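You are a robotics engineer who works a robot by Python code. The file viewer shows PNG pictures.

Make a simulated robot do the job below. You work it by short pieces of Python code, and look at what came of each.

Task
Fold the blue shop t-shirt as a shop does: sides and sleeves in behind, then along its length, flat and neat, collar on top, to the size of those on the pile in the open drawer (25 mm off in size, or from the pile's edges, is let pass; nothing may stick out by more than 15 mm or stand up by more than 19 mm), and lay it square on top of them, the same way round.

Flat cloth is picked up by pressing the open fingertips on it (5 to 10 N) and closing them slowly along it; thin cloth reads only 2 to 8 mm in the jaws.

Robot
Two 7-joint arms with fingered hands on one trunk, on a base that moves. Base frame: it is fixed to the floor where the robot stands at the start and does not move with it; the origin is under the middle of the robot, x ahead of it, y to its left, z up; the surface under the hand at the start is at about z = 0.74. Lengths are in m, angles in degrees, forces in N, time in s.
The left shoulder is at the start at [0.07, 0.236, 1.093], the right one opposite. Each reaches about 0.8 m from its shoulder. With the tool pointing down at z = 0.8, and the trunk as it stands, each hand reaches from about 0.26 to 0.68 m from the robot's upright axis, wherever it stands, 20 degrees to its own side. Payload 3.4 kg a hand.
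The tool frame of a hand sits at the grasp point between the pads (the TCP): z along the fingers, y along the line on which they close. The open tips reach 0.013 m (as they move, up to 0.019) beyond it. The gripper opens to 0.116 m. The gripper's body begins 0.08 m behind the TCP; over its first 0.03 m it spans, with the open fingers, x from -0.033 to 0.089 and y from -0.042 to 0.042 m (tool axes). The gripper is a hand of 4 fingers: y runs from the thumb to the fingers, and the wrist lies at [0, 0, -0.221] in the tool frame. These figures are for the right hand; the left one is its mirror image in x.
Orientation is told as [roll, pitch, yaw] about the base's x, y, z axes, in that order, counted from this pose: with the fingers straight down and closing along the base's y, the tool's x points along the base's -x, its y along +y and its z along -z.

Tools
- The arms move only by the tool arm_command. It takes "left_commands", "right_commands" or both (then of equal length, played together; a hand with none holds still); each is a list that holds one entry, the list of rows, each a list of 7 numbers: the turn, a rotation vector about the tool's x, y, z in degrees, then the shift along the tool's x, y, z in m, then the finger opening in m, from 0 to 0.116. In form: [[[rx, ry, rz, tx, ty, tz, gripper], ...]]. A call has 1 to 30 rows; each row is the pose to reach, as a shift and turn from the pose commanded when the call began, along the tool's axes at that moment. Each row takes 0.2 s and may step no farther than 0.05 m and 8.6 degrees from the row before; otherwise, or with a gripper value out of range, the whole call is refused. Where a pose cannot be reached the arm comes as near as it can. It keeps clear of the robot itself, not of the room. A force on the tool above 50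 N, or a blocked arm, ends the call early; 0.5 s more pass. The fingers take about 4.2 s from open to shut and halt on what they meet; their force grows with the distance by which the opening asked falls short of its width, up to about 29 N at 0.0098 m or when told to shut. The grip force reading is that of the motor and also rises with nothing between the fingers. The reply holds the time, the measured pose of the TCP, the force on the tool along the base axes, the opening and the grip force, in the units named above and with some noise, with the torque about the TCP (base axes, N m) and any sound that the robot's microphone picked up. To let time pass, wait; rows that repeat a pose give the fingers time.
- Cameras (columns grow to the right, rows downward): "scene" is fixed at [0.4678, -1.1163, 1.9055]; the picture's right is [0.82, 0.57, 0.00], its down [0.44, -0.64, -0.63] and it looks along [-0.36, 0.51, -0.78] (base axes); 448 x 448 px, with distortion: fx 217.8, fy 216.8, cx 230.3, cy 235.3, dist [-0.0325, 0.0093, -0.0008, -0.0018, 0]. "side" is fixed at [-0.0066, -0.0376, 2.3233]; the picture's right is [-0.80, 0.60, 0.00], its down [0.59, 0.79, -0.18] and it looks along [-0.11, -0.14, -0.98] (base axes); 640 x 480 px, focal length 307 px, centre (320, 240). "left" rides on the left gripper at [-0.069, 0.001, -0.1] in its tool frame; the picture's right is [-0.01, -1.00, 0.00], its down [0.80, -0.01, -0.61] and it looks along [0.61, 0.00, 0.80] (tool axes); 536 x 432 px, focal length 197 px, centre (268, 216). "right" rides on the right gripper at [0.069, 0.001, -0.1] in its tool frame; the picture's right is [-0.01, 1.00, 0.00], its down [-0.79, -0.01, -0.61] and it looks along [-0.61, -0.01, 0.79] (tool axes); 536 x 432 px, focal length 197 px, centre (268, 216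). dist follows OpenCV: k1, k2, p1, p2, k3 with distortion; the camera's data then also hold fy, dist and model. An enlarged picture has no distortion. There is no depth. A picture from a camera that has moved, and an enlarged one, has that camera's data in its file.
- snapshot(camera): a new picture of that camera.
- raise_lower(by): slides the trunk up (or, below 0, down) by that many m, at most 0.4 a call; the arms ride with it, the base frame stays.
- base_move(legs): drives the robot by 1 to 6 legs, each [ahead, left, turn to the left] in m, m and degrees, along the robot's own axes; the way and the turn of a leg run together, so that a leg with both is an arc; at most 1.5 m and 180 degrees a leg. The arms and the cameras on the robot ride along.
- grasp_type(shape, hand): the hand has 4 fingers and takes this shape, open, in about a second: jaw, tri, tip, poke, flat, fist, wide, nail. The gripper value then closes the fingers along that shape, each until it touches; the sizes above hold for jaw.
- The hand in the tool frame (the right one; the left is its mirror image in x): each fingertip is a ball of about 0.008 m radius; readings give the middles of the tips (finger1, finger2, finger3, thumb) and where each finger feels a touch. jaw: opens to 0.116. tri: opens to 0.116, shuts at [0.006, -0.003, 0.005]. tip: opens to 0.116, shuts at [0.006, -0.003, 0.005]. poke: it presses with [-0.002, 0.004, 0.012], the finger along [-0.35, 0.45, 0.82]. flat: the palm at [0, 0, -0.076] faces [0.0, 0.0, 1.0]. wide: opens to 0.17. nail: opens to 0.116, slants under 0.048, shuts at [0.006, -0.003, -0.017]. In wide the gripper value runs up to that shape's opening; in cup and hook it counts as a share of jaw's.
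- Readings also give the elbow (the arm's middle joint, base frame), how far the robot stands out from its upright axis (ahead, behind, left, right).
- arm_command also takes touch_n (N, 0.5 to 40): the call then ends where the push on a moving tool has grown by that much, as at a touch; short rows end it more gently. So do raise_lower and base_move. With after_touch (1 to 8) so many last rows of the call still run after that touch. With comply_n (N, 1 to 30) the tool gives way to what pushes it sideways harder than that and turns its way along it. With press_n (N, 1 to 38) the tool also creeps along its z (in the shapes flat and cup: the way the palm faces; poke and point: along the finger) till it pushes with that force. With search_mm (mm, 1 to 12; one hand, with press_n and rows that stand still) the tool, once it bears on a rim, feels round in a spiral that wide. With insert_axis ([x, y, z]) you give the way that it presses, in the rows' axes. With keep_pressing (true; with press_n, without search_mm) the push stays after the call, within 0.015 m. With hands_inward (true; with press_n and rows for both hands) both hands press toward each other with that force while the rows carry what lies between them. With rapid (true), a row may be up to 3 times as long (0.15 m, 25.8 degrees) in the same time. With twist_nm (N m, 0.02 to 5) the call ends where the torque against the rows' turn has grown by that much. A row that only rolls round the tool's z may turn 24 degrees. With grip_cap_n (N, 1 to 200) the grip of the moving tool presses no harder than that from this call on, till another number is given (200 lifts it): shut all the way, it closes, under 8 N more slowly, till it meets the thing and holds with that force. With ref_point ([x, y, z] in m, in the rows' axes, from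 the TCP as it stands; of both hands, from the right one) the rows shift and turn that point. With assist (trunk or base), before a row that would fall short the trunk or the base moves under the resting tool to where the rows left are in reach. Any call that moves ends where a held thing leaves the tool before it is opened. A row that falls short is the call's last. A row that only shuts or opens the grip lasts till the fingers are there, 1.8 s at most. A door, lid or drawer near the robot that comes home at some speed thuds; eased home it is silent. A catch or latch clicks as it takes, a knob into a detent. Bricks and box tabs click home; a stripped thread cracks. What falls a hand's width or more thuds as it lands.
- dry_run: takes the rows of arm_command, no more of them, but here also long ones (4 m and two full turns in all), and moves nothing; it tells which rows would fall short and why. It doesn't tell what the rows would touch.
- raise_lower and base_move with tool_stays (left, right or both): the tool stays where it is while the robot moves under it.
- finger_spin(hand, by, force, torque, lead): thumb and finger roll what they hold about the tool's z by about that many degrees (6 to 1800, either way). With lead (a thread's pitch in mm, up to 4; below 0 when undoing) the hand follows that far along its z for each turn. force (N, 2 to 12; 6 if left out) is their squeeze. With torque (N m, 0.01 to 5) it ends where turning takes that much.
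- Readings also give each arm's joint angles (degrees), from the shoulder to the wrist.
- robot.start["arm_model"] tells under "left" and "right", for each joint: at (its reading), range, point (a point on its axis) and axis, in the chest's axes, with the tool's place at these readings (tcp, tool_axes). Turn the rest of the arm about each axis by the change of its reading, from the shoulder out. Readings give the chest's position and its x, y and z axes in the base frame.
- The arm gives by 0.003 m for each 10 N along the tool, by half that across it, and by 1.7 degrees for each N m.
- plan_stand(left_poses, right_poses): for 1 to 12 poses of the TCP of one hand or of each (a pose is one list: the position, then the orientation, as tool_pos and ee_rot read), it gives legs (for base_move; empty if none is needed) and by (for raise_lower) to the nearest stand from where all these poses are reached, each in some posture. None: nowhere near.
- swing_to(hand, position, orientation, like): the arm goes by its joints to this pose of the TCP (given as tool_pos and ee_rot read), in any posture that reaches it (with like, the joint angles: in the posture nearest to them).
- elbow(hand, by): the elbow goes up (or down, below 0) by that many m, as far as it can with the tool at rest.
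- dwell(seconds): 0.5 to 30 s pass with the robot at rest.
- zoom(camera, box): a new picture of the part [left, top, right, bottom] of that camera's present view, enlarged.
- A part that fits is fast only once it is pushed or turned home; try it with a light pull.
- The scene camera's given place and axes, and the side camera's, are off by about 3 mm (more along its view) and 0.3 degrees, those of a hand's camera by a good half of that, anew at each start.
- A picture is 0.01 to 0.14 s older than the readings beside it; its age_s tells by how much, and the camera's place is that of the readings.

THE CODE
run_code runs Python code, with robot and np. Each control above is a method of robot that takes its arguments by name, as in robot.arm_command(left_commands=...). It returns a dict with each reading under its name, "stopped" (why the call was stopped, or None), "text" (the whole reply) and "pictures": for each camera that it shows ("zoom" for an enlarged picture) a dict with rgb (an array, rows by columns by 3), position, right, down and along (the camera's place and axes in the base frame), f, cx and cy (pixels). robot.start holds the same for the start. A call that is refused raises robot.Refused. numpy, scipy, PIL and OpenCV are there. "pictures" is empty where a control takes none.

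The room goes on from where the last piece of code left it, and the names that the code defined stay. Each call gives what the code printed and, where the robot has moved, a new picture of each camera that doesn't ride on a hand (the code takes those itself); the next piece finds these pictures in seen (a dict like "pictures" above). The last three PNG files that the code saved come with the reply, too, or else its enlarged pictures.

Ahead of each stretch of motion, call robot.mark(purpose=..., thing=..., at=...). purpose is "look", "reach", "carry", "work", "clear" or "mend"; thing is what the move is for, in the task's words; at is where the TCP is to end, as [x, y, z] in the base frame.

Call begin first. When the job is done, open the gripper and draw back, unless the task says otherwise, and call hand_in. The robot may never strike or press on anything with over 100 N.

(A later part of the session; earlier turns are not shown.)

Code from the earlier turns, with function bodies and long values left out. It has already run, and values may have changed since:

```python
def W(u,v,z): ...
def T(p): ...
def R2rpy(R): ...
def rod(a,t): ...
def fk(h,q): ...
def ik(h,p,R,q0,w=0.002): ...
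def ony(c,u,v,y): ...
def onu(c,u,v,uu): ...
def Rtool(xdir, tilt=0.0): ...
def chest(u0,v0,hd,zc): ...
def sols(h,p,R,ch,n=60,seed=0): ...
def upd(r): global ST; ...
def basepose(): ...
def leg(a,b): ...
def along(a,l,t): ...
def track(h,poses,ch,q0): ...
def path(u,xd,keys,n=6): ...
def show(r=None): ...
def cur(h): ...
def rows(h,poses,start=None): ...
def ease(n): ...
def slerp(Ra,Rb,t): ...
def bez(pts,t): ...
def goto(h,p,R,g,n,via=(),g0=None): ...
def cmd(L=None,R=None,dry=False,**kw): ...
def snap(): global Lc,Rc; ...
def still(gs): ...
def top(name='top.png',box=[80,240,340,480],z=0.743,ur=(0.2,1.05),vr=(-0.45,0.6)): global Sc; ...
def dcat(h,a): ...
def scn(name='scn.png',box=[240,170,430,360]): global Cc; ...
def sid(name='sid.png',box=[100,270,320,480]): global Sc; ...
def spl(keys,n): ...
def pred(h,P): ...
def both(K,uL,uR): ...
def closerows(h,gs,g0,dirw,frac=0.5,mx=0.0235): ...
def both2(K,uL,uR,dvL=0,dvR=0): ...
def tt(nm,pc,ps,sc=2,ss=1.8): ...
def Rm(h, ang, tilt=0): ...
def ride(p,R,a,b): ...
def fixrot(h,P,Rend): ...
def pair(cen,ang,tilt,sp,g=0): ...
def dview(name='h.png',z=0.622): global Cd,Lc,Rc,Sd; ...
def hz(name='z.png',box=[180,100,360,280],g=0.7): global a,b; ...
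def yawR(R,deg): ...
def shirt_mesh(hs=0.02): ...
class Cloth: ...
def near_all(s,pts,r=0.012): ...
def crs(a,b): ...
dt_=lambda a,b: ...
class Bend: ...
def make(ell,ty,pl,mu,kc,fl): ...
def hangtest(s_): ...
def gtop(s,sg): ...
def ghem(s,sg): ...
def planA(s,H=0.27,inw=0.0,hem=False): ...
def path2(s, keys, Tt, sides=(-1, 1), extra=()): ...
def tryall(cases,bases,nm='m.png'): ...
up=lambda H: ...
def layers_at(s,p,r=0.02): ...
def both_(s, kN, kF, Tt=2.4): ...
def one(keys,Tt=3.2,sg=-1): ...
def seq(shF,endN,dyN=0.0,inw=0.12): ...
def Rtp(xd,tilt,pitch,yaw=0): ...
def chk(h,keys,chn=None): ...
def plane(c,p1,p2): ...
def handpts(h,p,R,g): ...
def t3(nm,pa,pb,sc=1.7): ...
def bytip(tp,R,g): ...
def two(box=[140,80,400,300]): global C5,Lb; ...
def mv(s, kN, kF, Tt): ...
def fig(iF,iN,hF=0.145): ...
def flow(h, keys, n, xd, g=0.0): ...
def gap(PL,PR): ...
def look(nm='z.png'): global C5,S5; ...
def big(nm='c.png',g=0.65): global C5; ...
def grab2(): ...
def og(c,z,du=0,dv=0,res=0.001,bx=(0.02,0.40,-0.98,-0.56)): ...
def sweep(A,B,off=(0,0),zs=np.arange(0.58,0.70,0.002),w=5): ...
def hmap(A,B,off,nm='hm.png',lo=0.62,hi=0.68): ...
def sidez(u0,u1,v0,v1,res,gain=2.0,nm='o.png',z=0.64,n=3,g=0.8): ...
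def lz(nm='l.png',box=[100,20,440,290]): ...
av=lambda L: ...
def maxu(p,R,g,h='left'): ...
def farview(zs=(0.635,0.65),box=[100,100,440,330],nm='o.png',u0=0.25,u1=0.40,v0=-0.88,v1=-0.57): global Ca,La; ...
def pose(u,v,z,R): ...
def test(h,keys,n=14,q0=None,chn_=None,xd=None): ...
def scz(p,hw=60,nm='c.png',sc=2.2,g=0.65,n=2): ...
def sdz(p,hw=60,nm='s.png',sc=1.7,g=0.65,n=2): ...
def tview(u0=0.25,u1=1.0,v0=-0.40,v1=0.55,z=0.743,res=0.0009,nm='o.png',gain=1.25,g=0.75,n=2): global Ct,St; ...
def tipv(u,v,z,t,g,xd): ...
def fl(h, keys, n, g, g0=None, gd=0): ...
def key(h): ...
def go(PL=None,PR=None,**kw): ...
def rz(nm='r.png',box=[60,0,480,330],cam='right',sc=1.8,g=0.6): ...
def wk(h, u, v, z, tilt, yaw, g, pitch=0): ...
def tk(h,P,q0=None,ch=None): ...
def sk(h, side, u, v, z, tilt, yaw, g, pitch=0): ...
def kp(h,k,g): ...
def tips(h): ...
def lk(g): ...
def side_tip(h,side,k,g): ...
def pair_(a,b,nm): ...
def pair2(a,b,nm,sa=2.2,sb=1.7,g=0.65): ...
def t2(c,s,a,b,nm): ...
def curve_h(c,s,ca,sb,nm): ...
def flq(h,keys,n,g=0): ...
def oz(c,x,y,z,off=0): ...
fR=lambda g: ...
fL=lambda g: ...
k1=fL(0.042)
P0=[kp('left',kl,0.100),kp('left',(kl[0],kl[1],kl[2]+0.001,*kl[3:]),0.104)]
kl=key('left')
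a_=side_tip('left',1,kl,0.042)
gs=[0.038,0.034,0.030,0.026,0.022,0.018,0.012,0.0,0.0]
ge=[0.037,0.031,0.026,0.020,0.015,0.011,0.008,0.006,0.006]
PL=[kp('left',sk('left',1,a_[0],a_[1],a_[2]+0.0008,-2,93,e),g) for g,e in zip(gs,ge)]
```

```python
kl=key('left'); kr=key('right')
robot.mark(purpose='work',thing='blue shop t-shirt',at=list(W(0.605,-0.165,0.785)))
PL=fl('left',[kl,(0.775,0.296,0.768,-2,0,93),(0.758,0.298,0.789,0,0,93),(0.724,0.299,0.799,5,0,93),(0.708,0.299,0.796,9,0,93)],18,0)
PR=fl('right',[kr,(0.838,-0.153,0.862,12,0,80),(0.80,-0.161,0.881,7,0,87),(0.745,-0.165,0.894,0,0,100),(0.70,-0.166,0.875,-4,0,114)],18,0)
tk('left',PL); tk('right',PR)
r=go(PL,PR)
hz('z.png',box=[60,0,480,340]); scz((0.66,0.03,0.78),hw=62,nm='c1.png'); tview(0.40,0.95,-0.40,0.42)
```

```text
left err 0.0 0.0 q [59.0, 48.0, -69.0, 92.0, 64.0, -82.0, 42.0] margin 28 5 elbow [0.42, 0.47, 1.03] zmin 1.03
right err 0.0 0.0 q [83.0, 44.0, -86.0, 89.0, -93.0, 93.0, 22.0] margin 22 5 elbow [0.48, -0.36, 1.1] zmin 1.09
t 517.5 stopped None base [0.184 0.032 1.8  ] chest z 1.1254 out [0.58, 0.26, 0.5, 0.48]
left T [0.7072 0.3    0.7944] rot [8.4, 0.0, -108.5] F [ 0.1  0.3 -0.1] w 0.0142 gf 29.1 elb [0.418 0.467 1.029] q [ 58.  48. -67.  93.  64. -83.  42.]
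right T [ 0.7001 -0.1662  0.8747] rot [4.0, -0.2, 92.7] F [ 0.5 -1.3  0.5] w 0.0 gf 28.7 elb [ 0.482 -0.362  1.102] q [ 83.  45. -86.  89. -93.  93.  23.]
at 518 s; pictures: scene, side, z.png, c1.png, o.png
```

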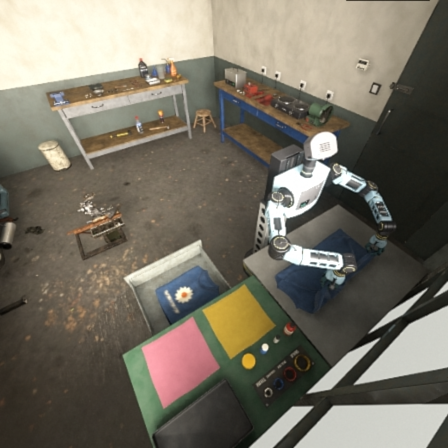

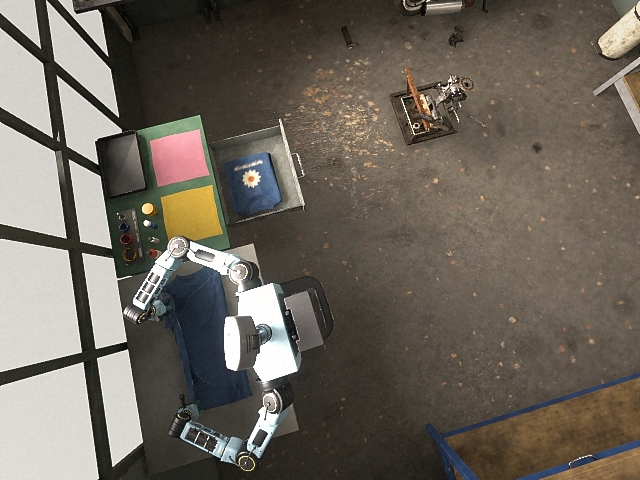

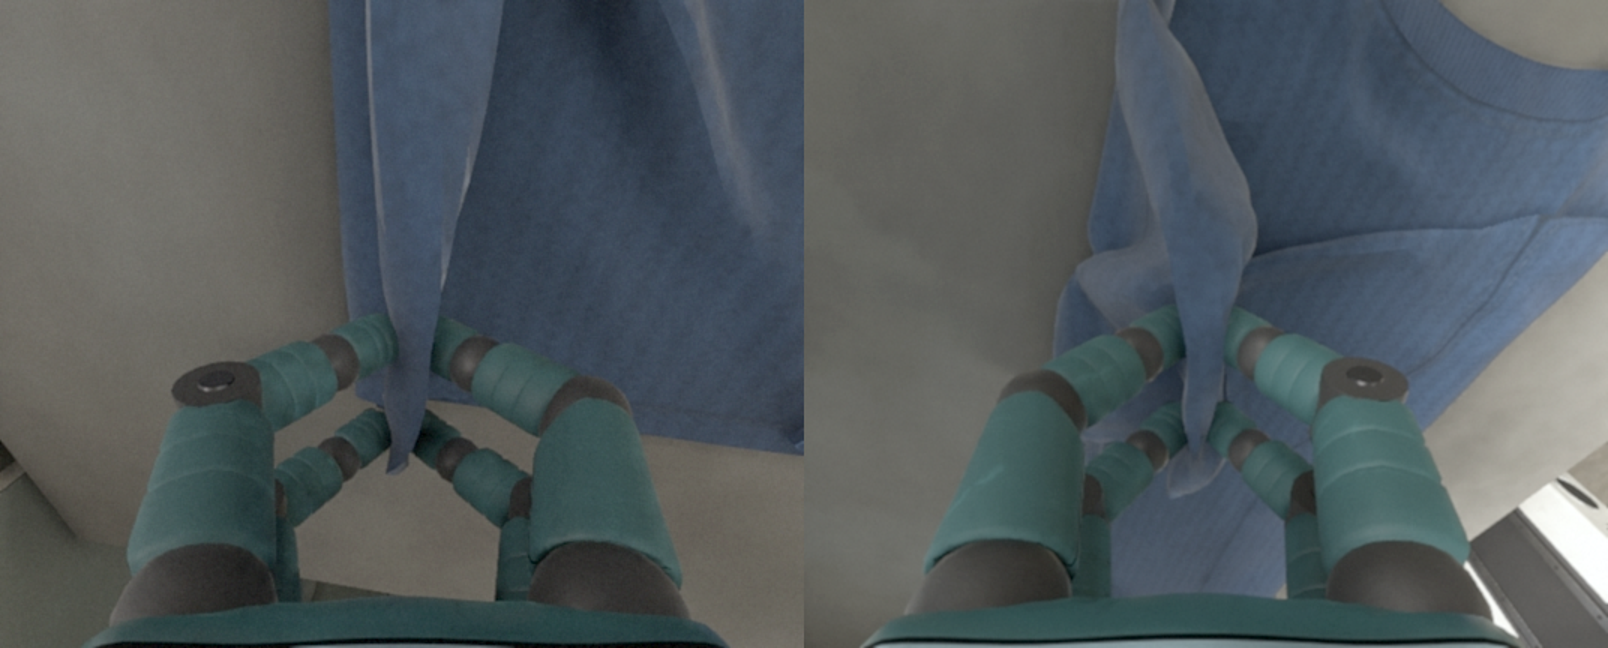

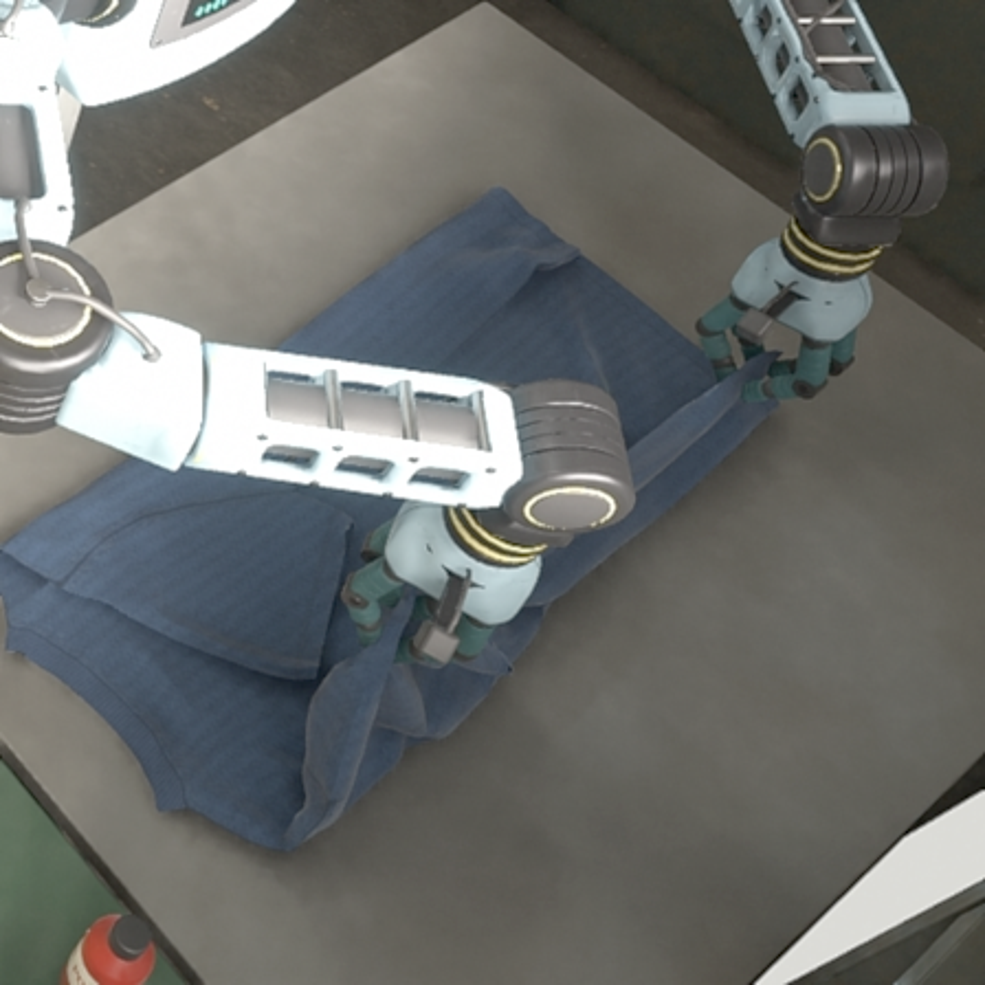

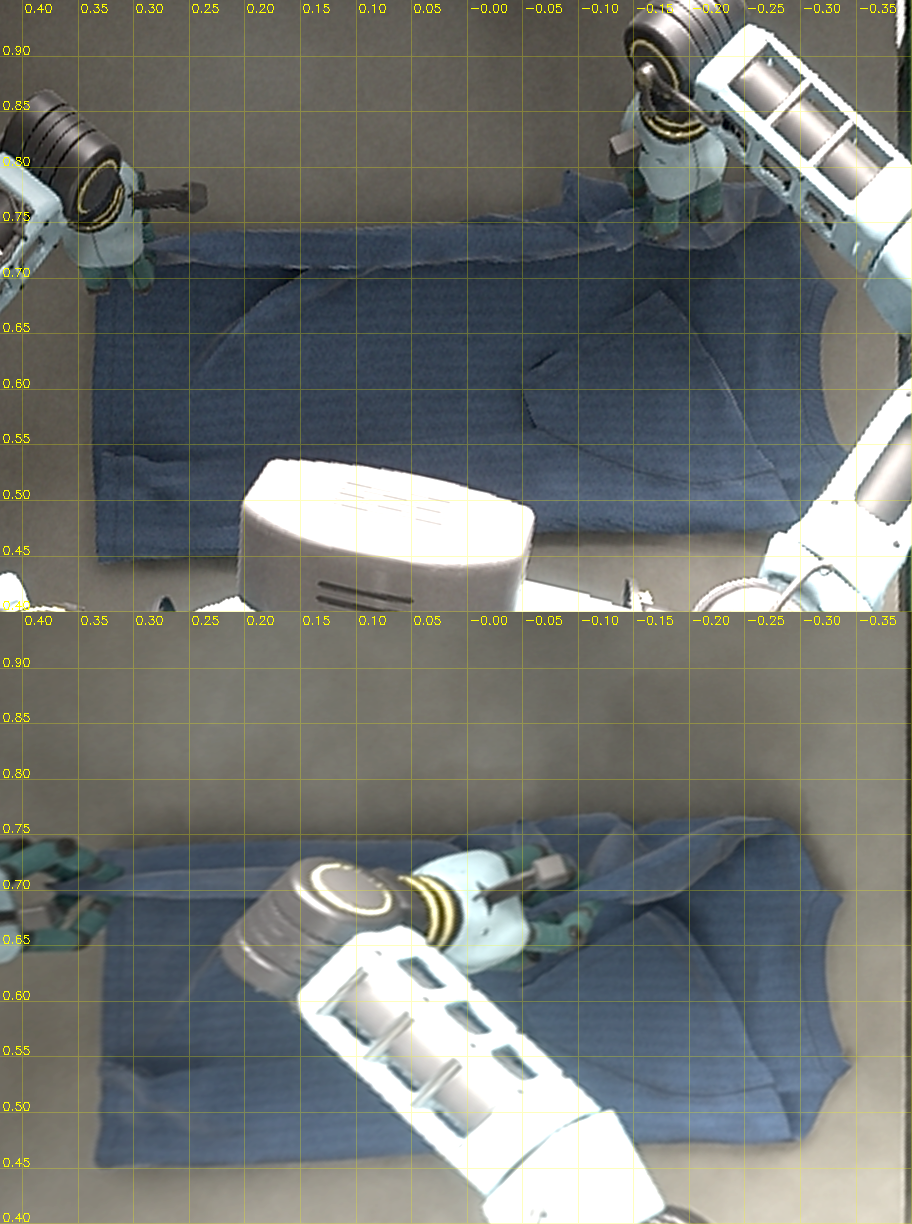

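```python
cD=scz((0.74,-0.12,0.80),hw=28,nm='c1.png'); sD=sdz((0.74,-0.08,0.80),hw=40,nm='s1.png')
c=rz('r.png',box=[100,0,400,260],cam='right',sc=2.0,g=0.6)
```

```text
at 518 s; pictures: c1.png, s1.png, r.png
```

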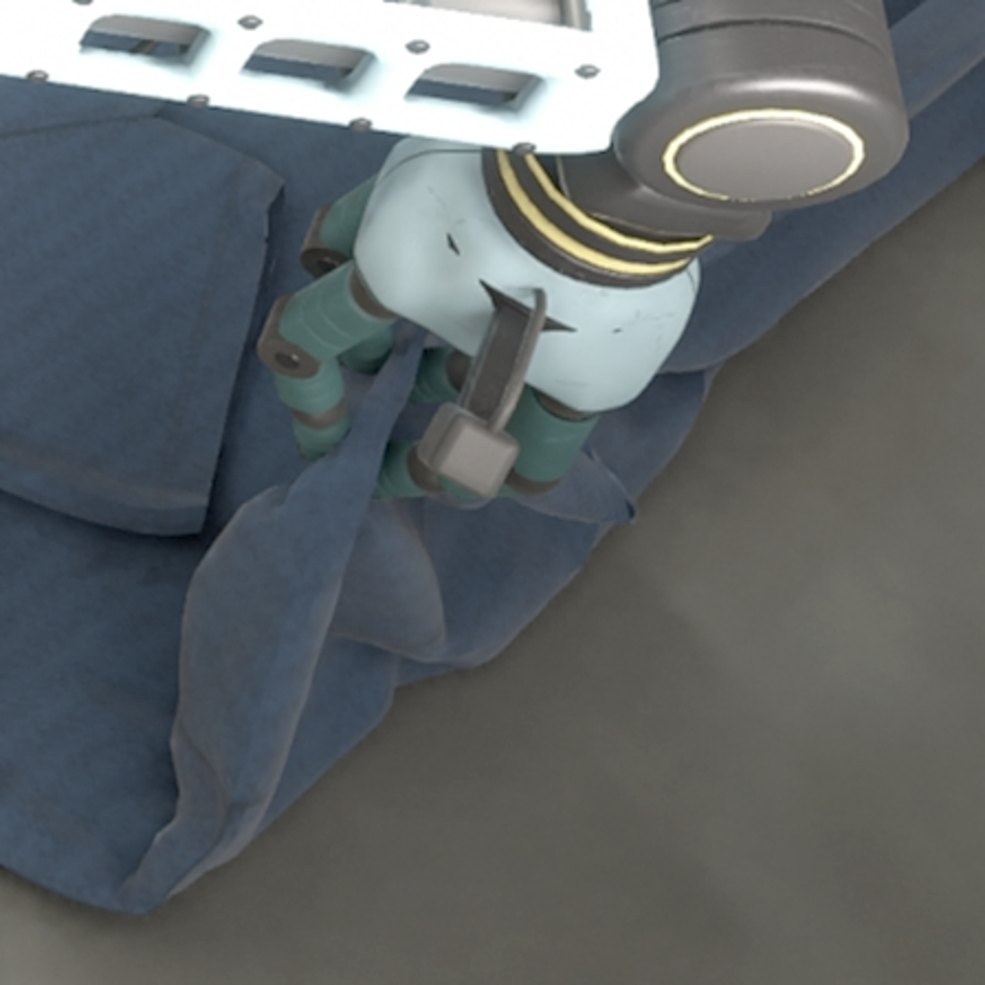

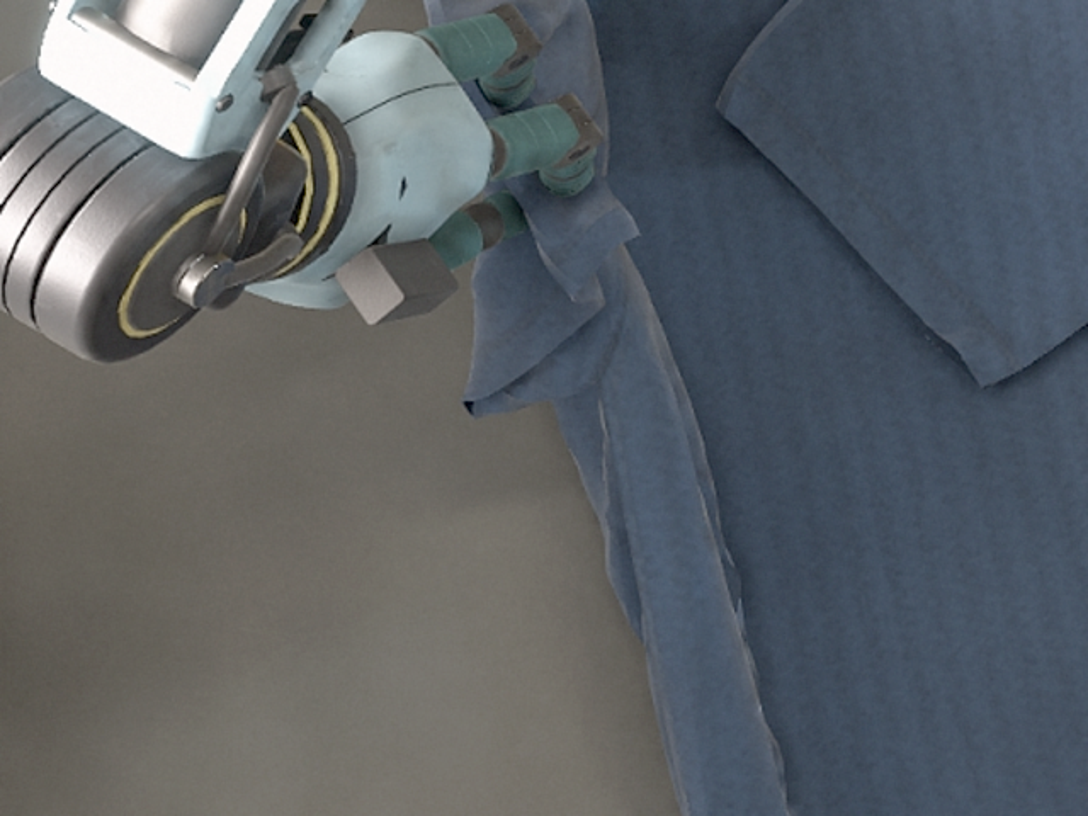

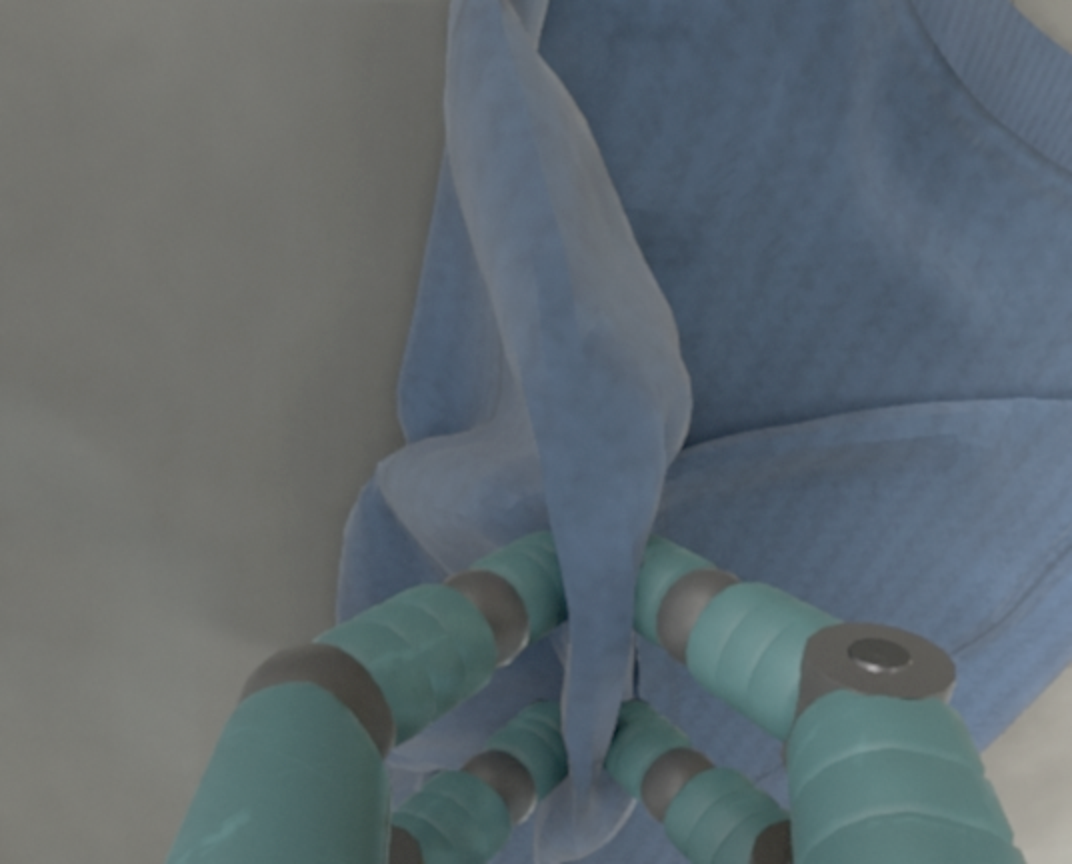

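```python
kl=key('left'); kr=key('right')
PL=fl('left',[kl,(0.716,0.312,0.798,9,0,93),(0.716,0.321,0.799,10,0,93)],11,0)
PR=fl('right',[kr,(0.692,-0.165,0.885,-2,-20,117),(0.684,-0.163,0.892,0,-40,121)],11,0)
tk('left',PL); tk('right',PR); print(handpts('right',*PR[-1]))
r=go(PL,PR)
hz('z.png',box=[60,0,480,340]); scz((0.66,0.03,0.78),hw=62,nm='c1.png'); tview(0.40,0.95,-0.40,0.42)
```

```text
left err 0.0 0.0 q [59.0, 49.0, -66.0, 91.0, 64.0, -81.0, 39.0] margin 32 5 elbow [0.41, 0.47, 1.03] zmin 1.03
right err 0.0 0.0 q [73.0, 48.0, -74.0, 70.0, -62.0, 95.0, -7.0] margin 20 5 elbow [0.47, -0.37, 1.07] zmin 1.07
{'tip+': [0.683, -0.177, 0.876], 'tip-': [0.697, -0.169, 0.876], 'tip+b': [0.668, -0.152, 0.9], 'tip-b': [0.682, -0.144, 0.9], 'kn+': [0.667, -0.235, 0.913], 'kn-': [0.755, -0.182, 0.913], 'kn+b': [0.646, -0.199, 0.948], 'kn-b': [0.734, -0.147, 0.948], 'cam': [0.753, -0.277, 0.911], 'box': [0.699, -0.187, 1.012], 'wrist': [0.757, -0.285, 1.061]}
t 521.1 stopped None base [0.184 0.032 1.8  ] chest z 1.1254 out [0.61, 0.26, 0.5, 0.49]
left T [0.7159 0.3201 0.7993] rot [10.0, -0.1, -108.4] F [-0.  -0.2  0. ] w 0.0142 gf 29.0 elb [0.412 0.473 1.032] q [ 58.  50. -66.  92.  64. -81.  39.]
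right T [ 0.6836 -0.1631  0.8918] rot [-0.2, -39.9, 99.9] F [-0.1 -2.1  0. ] w 0.0 gf 29.0 elb [ 0.463 -0.378  1.072] q [ 72.  49. -73.  72. -62.  94.  -7.]
at 521 s; pictures: scene, side, z.png, c1.png, o.png
```

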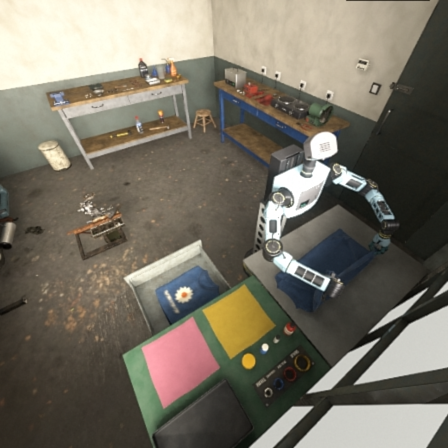

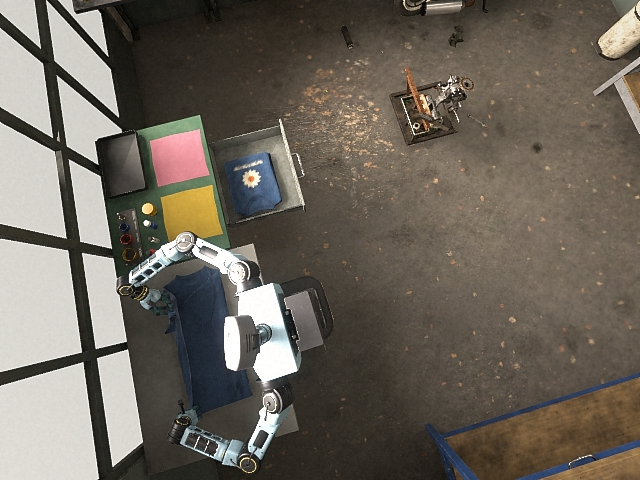

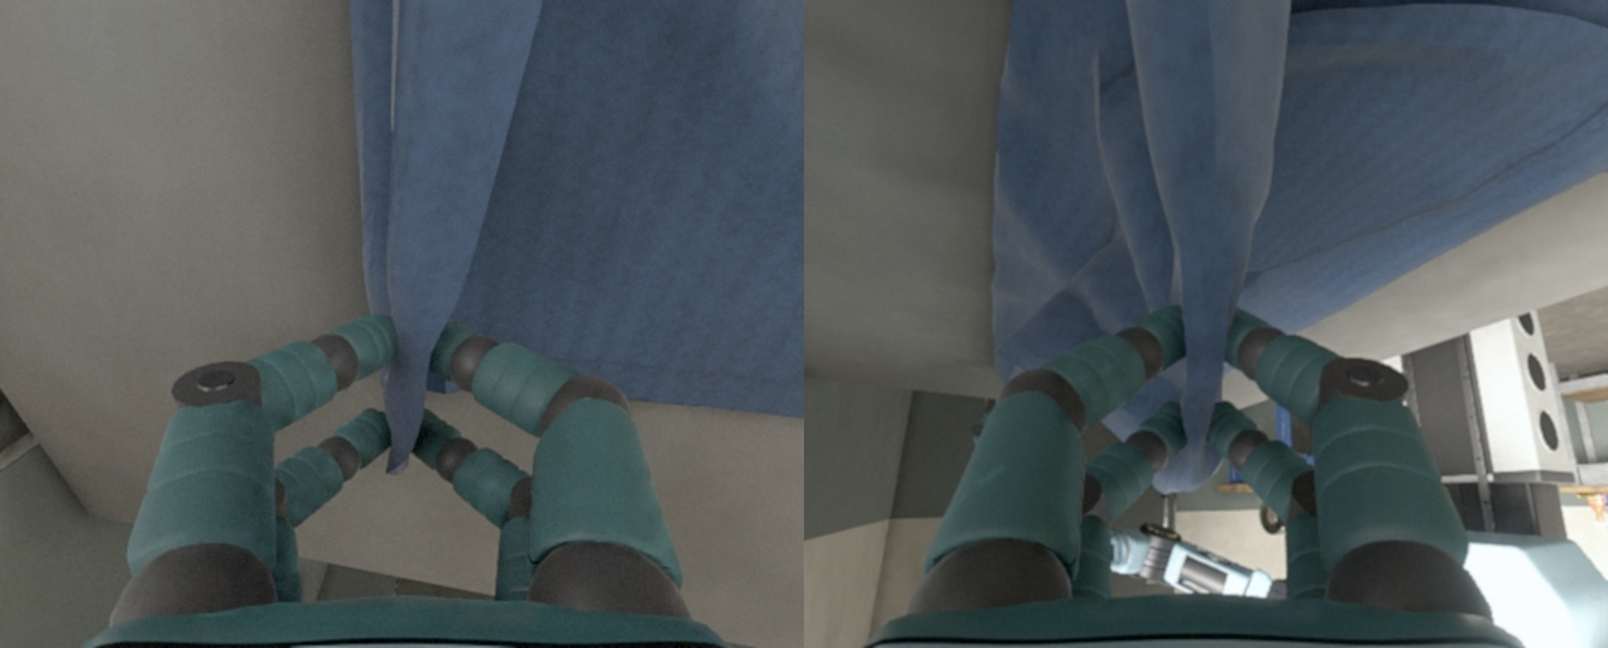

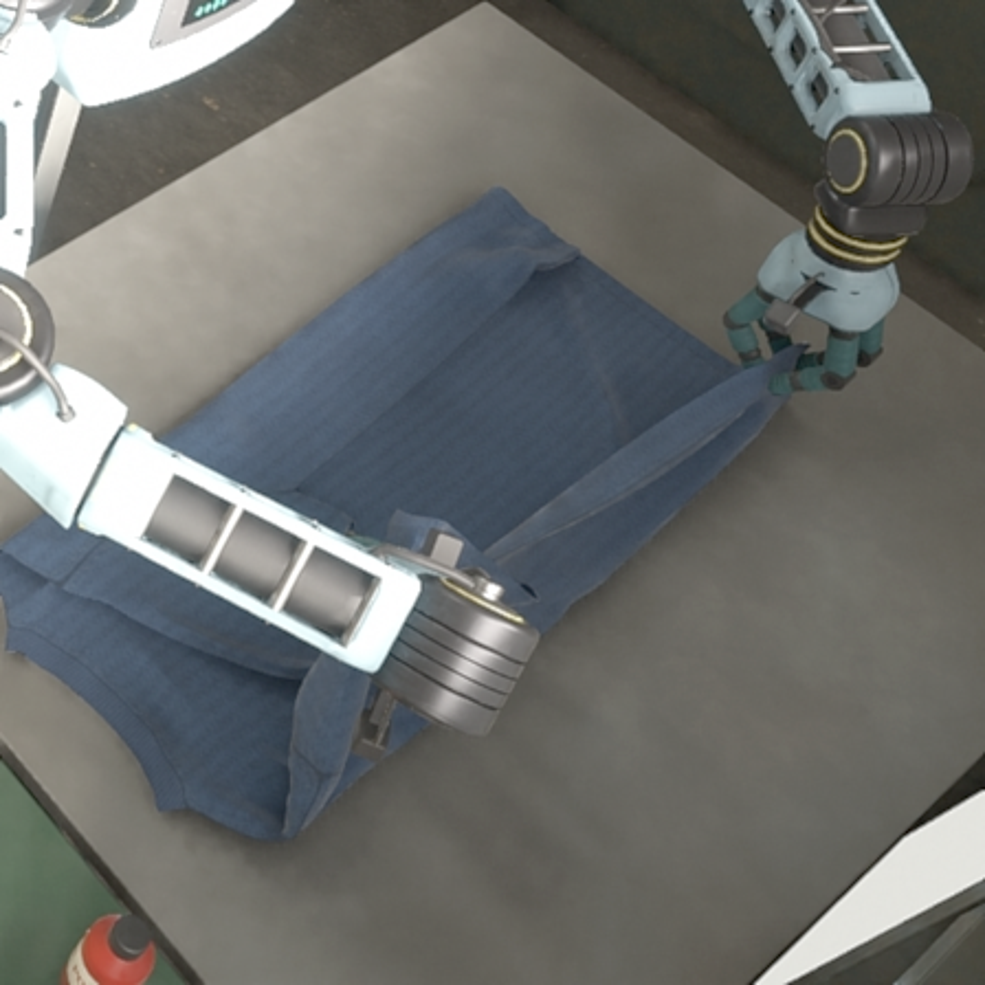

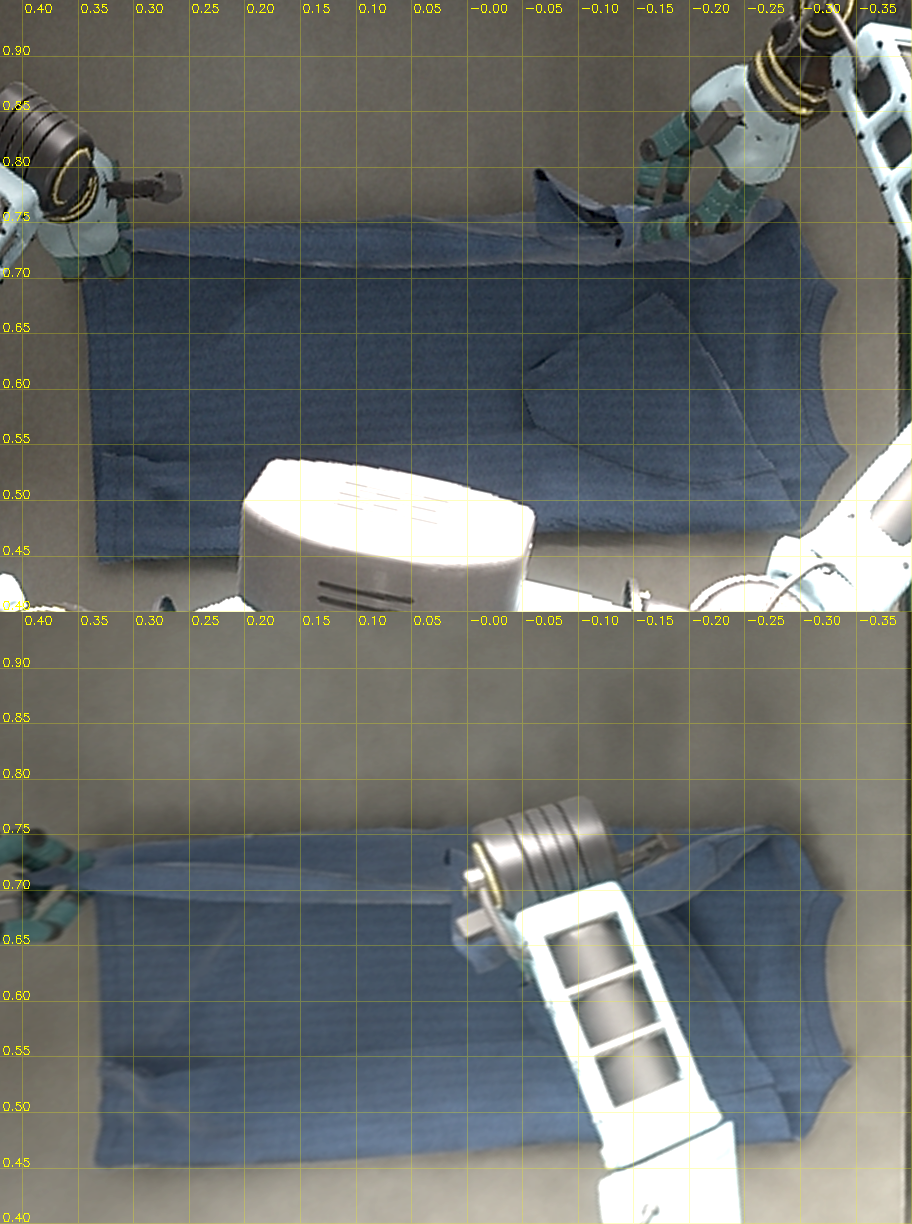

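```python
kl=key('left'); kr=key('right')
PL=fl('left',[kl,(0.70,0.320,0.795,14,0,93),(0.688,0.319,0.786,18,0,93),(0.682,0.318,0.778,20,0,93)],16,0)
PR=fl('right',[kr,(0.644,-0.163,0.866,-3,-34,133),(0.612,-0.163,0.828,-7,-22,143),(0.598,-0.163,0.797,-11,-9,148)],16,0)
tk('left',PL); tk('right',PR); print(handpts('right',*PR[-1]))
r=go(PL,PR)
hz('z.png',box=[60,0,480,340]); scz((0.62,0.03,0.76),hw=62,nm='c1.png'); tview(0.40,0.85,-0.40,0.42)
```

```text
left err 0.0 0.0 q [50.0, 59.0, -68.0, 108.0, 52.0, -70.0, 50.0] margin 34 5 elbow [0.37, 0.5, 1.03] zmin 1.03
right err 0.0 0.0 q [72.0, 49.0, -88.0, 103.0, -96.0, 93.0, -3.0] margin 18 5 elbow [0.46, -0.38, 1.06] zmin 1.06
{'tip+': [0.609, -0.18, 0.791], 'tip-': [0.617, -0.167, 0.788], 'tip+b': [0.577, -0.16, 0.797], 'tip-b': [0.585, -0.147, 0.794], 'kn+': [0.607, -0.216, 0.851], 'kn-': [0.657, -0.13, 0.832], 'kn+b': [0.562, -0.188, 0.859], 'kn-b': [0.612, -0.102, 0.84], 'cam': [0.697, -0.202, 0.88], 'box': [0.577, -0.125, 0.912], 'wrist': [0.649, -0.145, 1.011]}
t 525.0 stopped None base [0.184 0.032 1.8  ] chest z 1.1246 out [0.54, 0.26, 0.53, 0.49]
left T [0.6818 0.3187 0.7776] rot [20.2, -0.1, -108.2] F [ 0.2 -0.2  0.1] w 0.0139 gf 28.9 elb [0.368 0.503 1.034] q [ 51.  60. -69. 108.  53. -70.  51.]
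right T [ 0.598  -0.1625  0.7972] rot [10.8, -9.0, 126.6] F [ 0.2 -0.6  1. ] w 0.0 gf 29.1 elb [ 0.46  -0.381  1.067] q [ 73.  50. -89. 104. -95.  92.  -2.]
at 525 s; pictures: scene, side, z.png, c1.png, o.png
```

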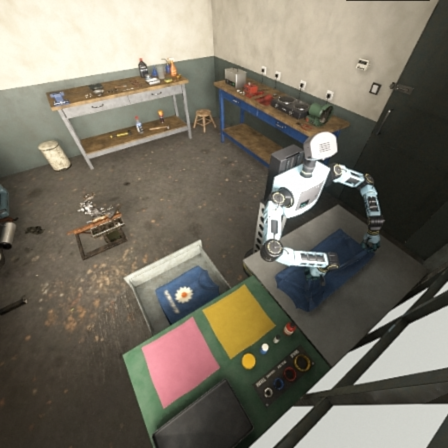

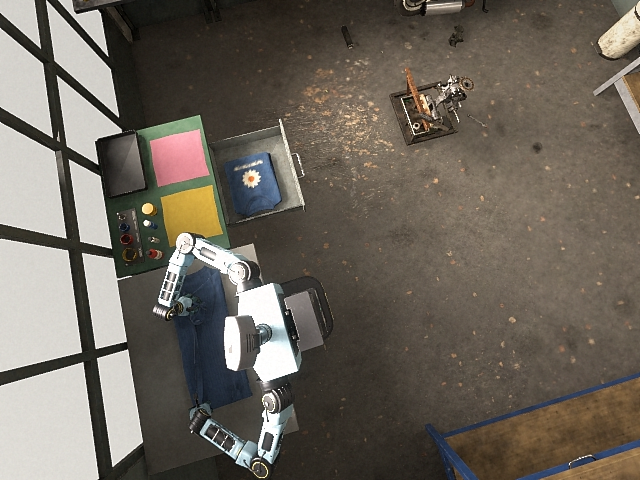

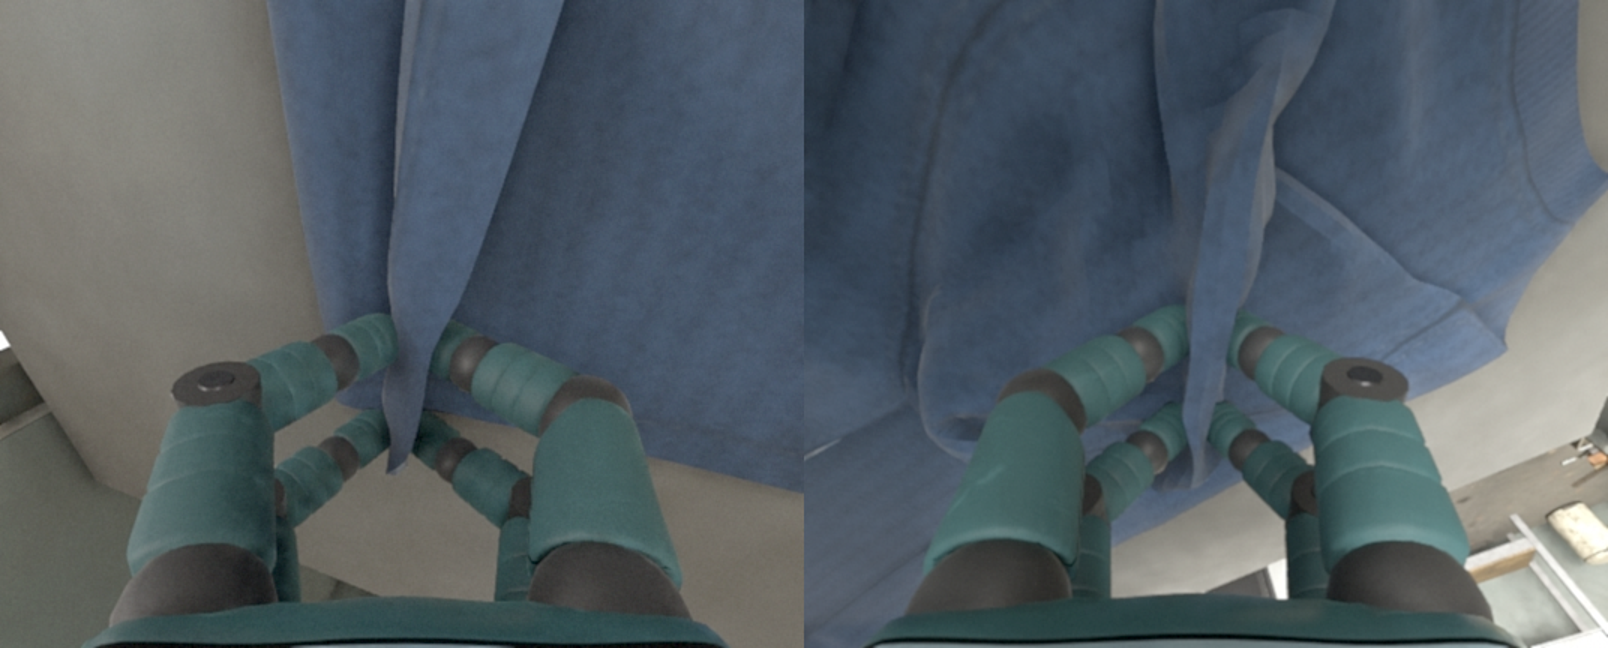

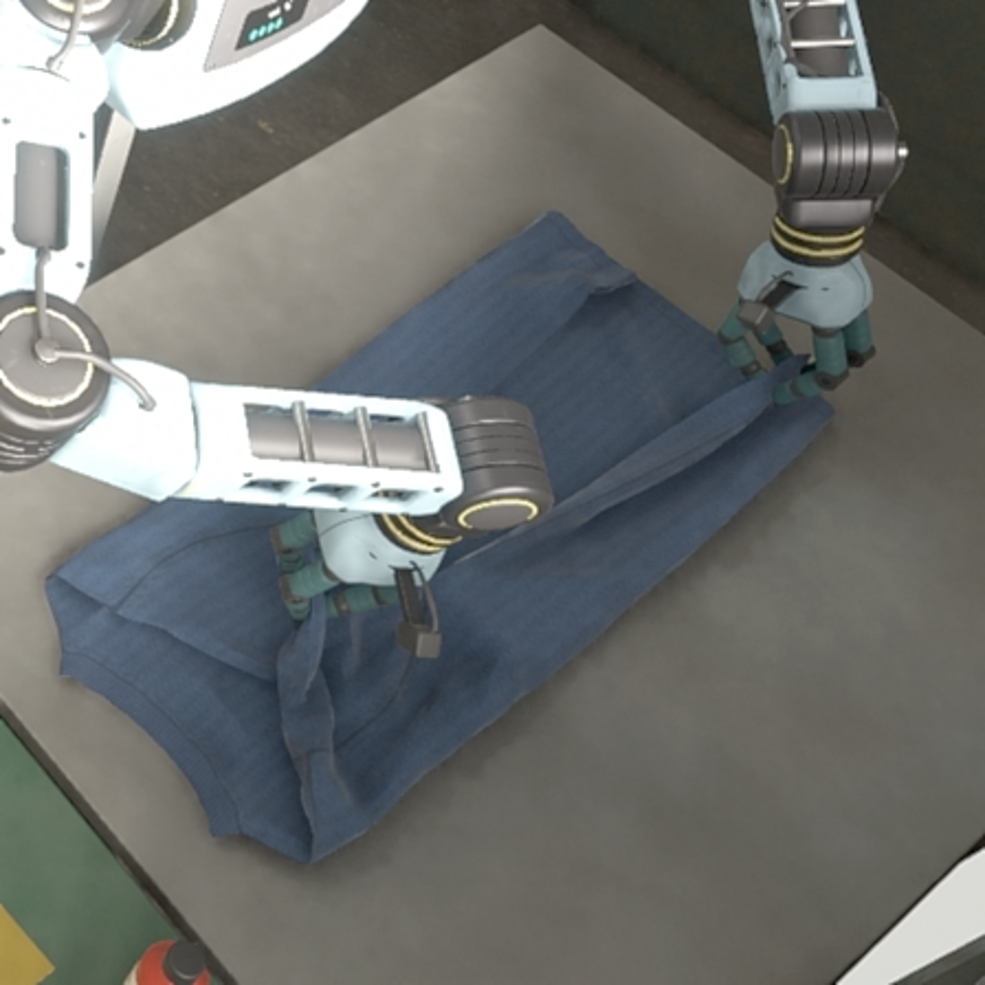

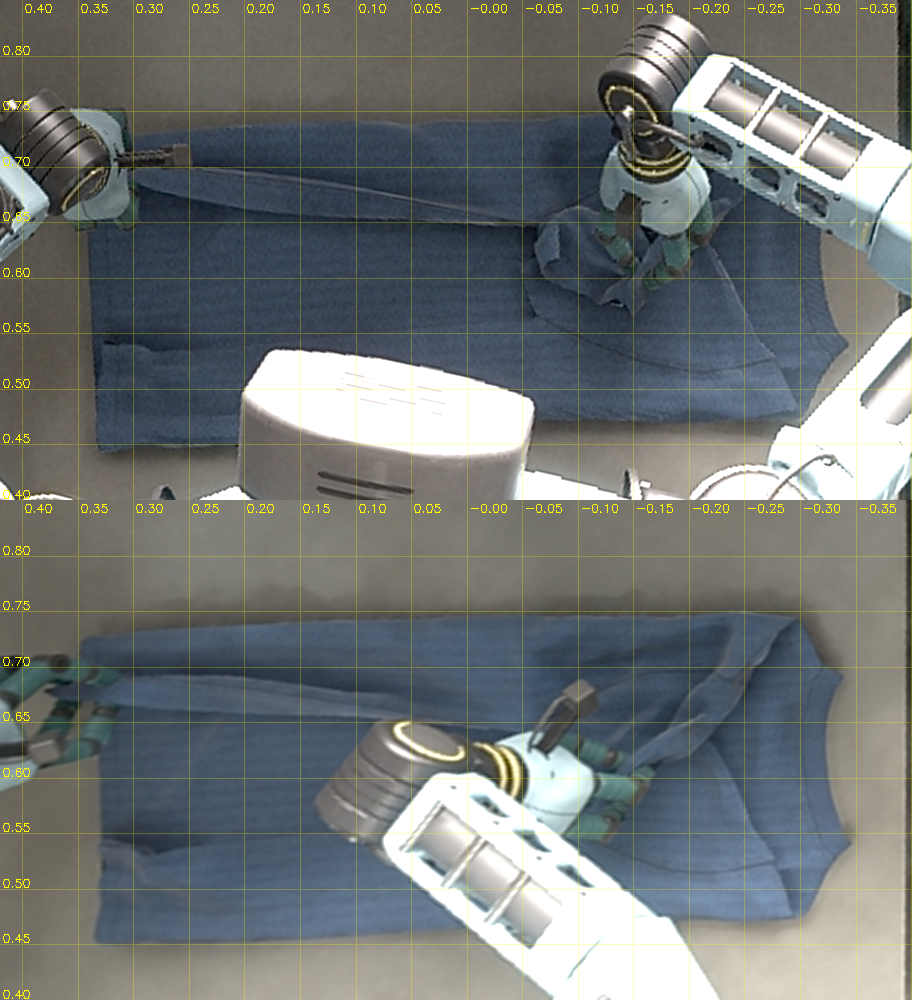

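```python
kl=key('left'); kr=key('right')
kL1=(0.674,0.318,0.771,18,0,93); kR1=(0.593,-0.165,0.785,-13,-3,149)
PL=fl('left',[kl,kL1],4,0); PR=fl('right',[kr,kR1],4,0)
aL=side_tip('left',-1,kL1,0.012); aR=side_tip('right',-1,kR1,0.006); print(aL,aR)
gs=[0.018,0.024,0.030,0.036,0.042,0.048,0.054,0.060,0.066]
for i,g in enumerate(gs):
    t=(i+1)/len(gs)
    PL.append(kp('left',sk('left',-1,aL[0],aL[1],aL[2]-0.002*t,18-13*t,93,g),g))
    PR.append(kp('right',sk('right',-1,aR[0],aR[1],aR[2],-13+5*t,149,g,pitch=-3),g))
print([round(side_tip('left',1,(*T(p),18-13*(i+1)/9,0,93),g)[2],4) for i,(p,R,g) in enumerate(PL[4:])])
robot.mark(purpose='clear',thing='blue shop t-shirt',at=list(PR[-1][0]))
r=go(PL,PR)
hz('z.png',box=[60,0,480,340]); scz((0.62,0.03,0.76),hw=62,nm='c1.png'); tview(0.40,0.85,-0.40,0.42)
```

```text
[0.6888 0.3188 0.7706] [ 0.5976 -0.1566  0.7777]
[np.float64(0.7607), np.float64(0.7597), np.float64(0.759), np.float64(0.7587), np.float64(0.7586), np.float64(0.7589), np.float64(0.7594), np.float64(0.7603), np.float64(0.7614)]
t 528.5 stopped None base [0.184 0.032 1.8  ] chest z 1.1246 out [0.54, 0.26, 0.52, 0.52]
left T [0.648  0.3162 0.7699] rot [5.2, -0.1, -108.5] F [0.2 0.2 0.1] w 0.066 gf 0.0 elb [0.382 0.495 1.031] q [ 53.  57. -69. 103.  65. -81.  45.]
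right T [ 0.5775 -0.1917  0.7884] rot [8.2, -2.9, 128.0] F [ 0.5 -0.9  0.2] w 0.0653 gf 0.1 elb [ 0.427 -0.412  1.073] q [  72.   59.  -91.  115. -103.   87.   -0.]
at 528 s; pictures: scene, side, z.png, c1.png, o.png
```

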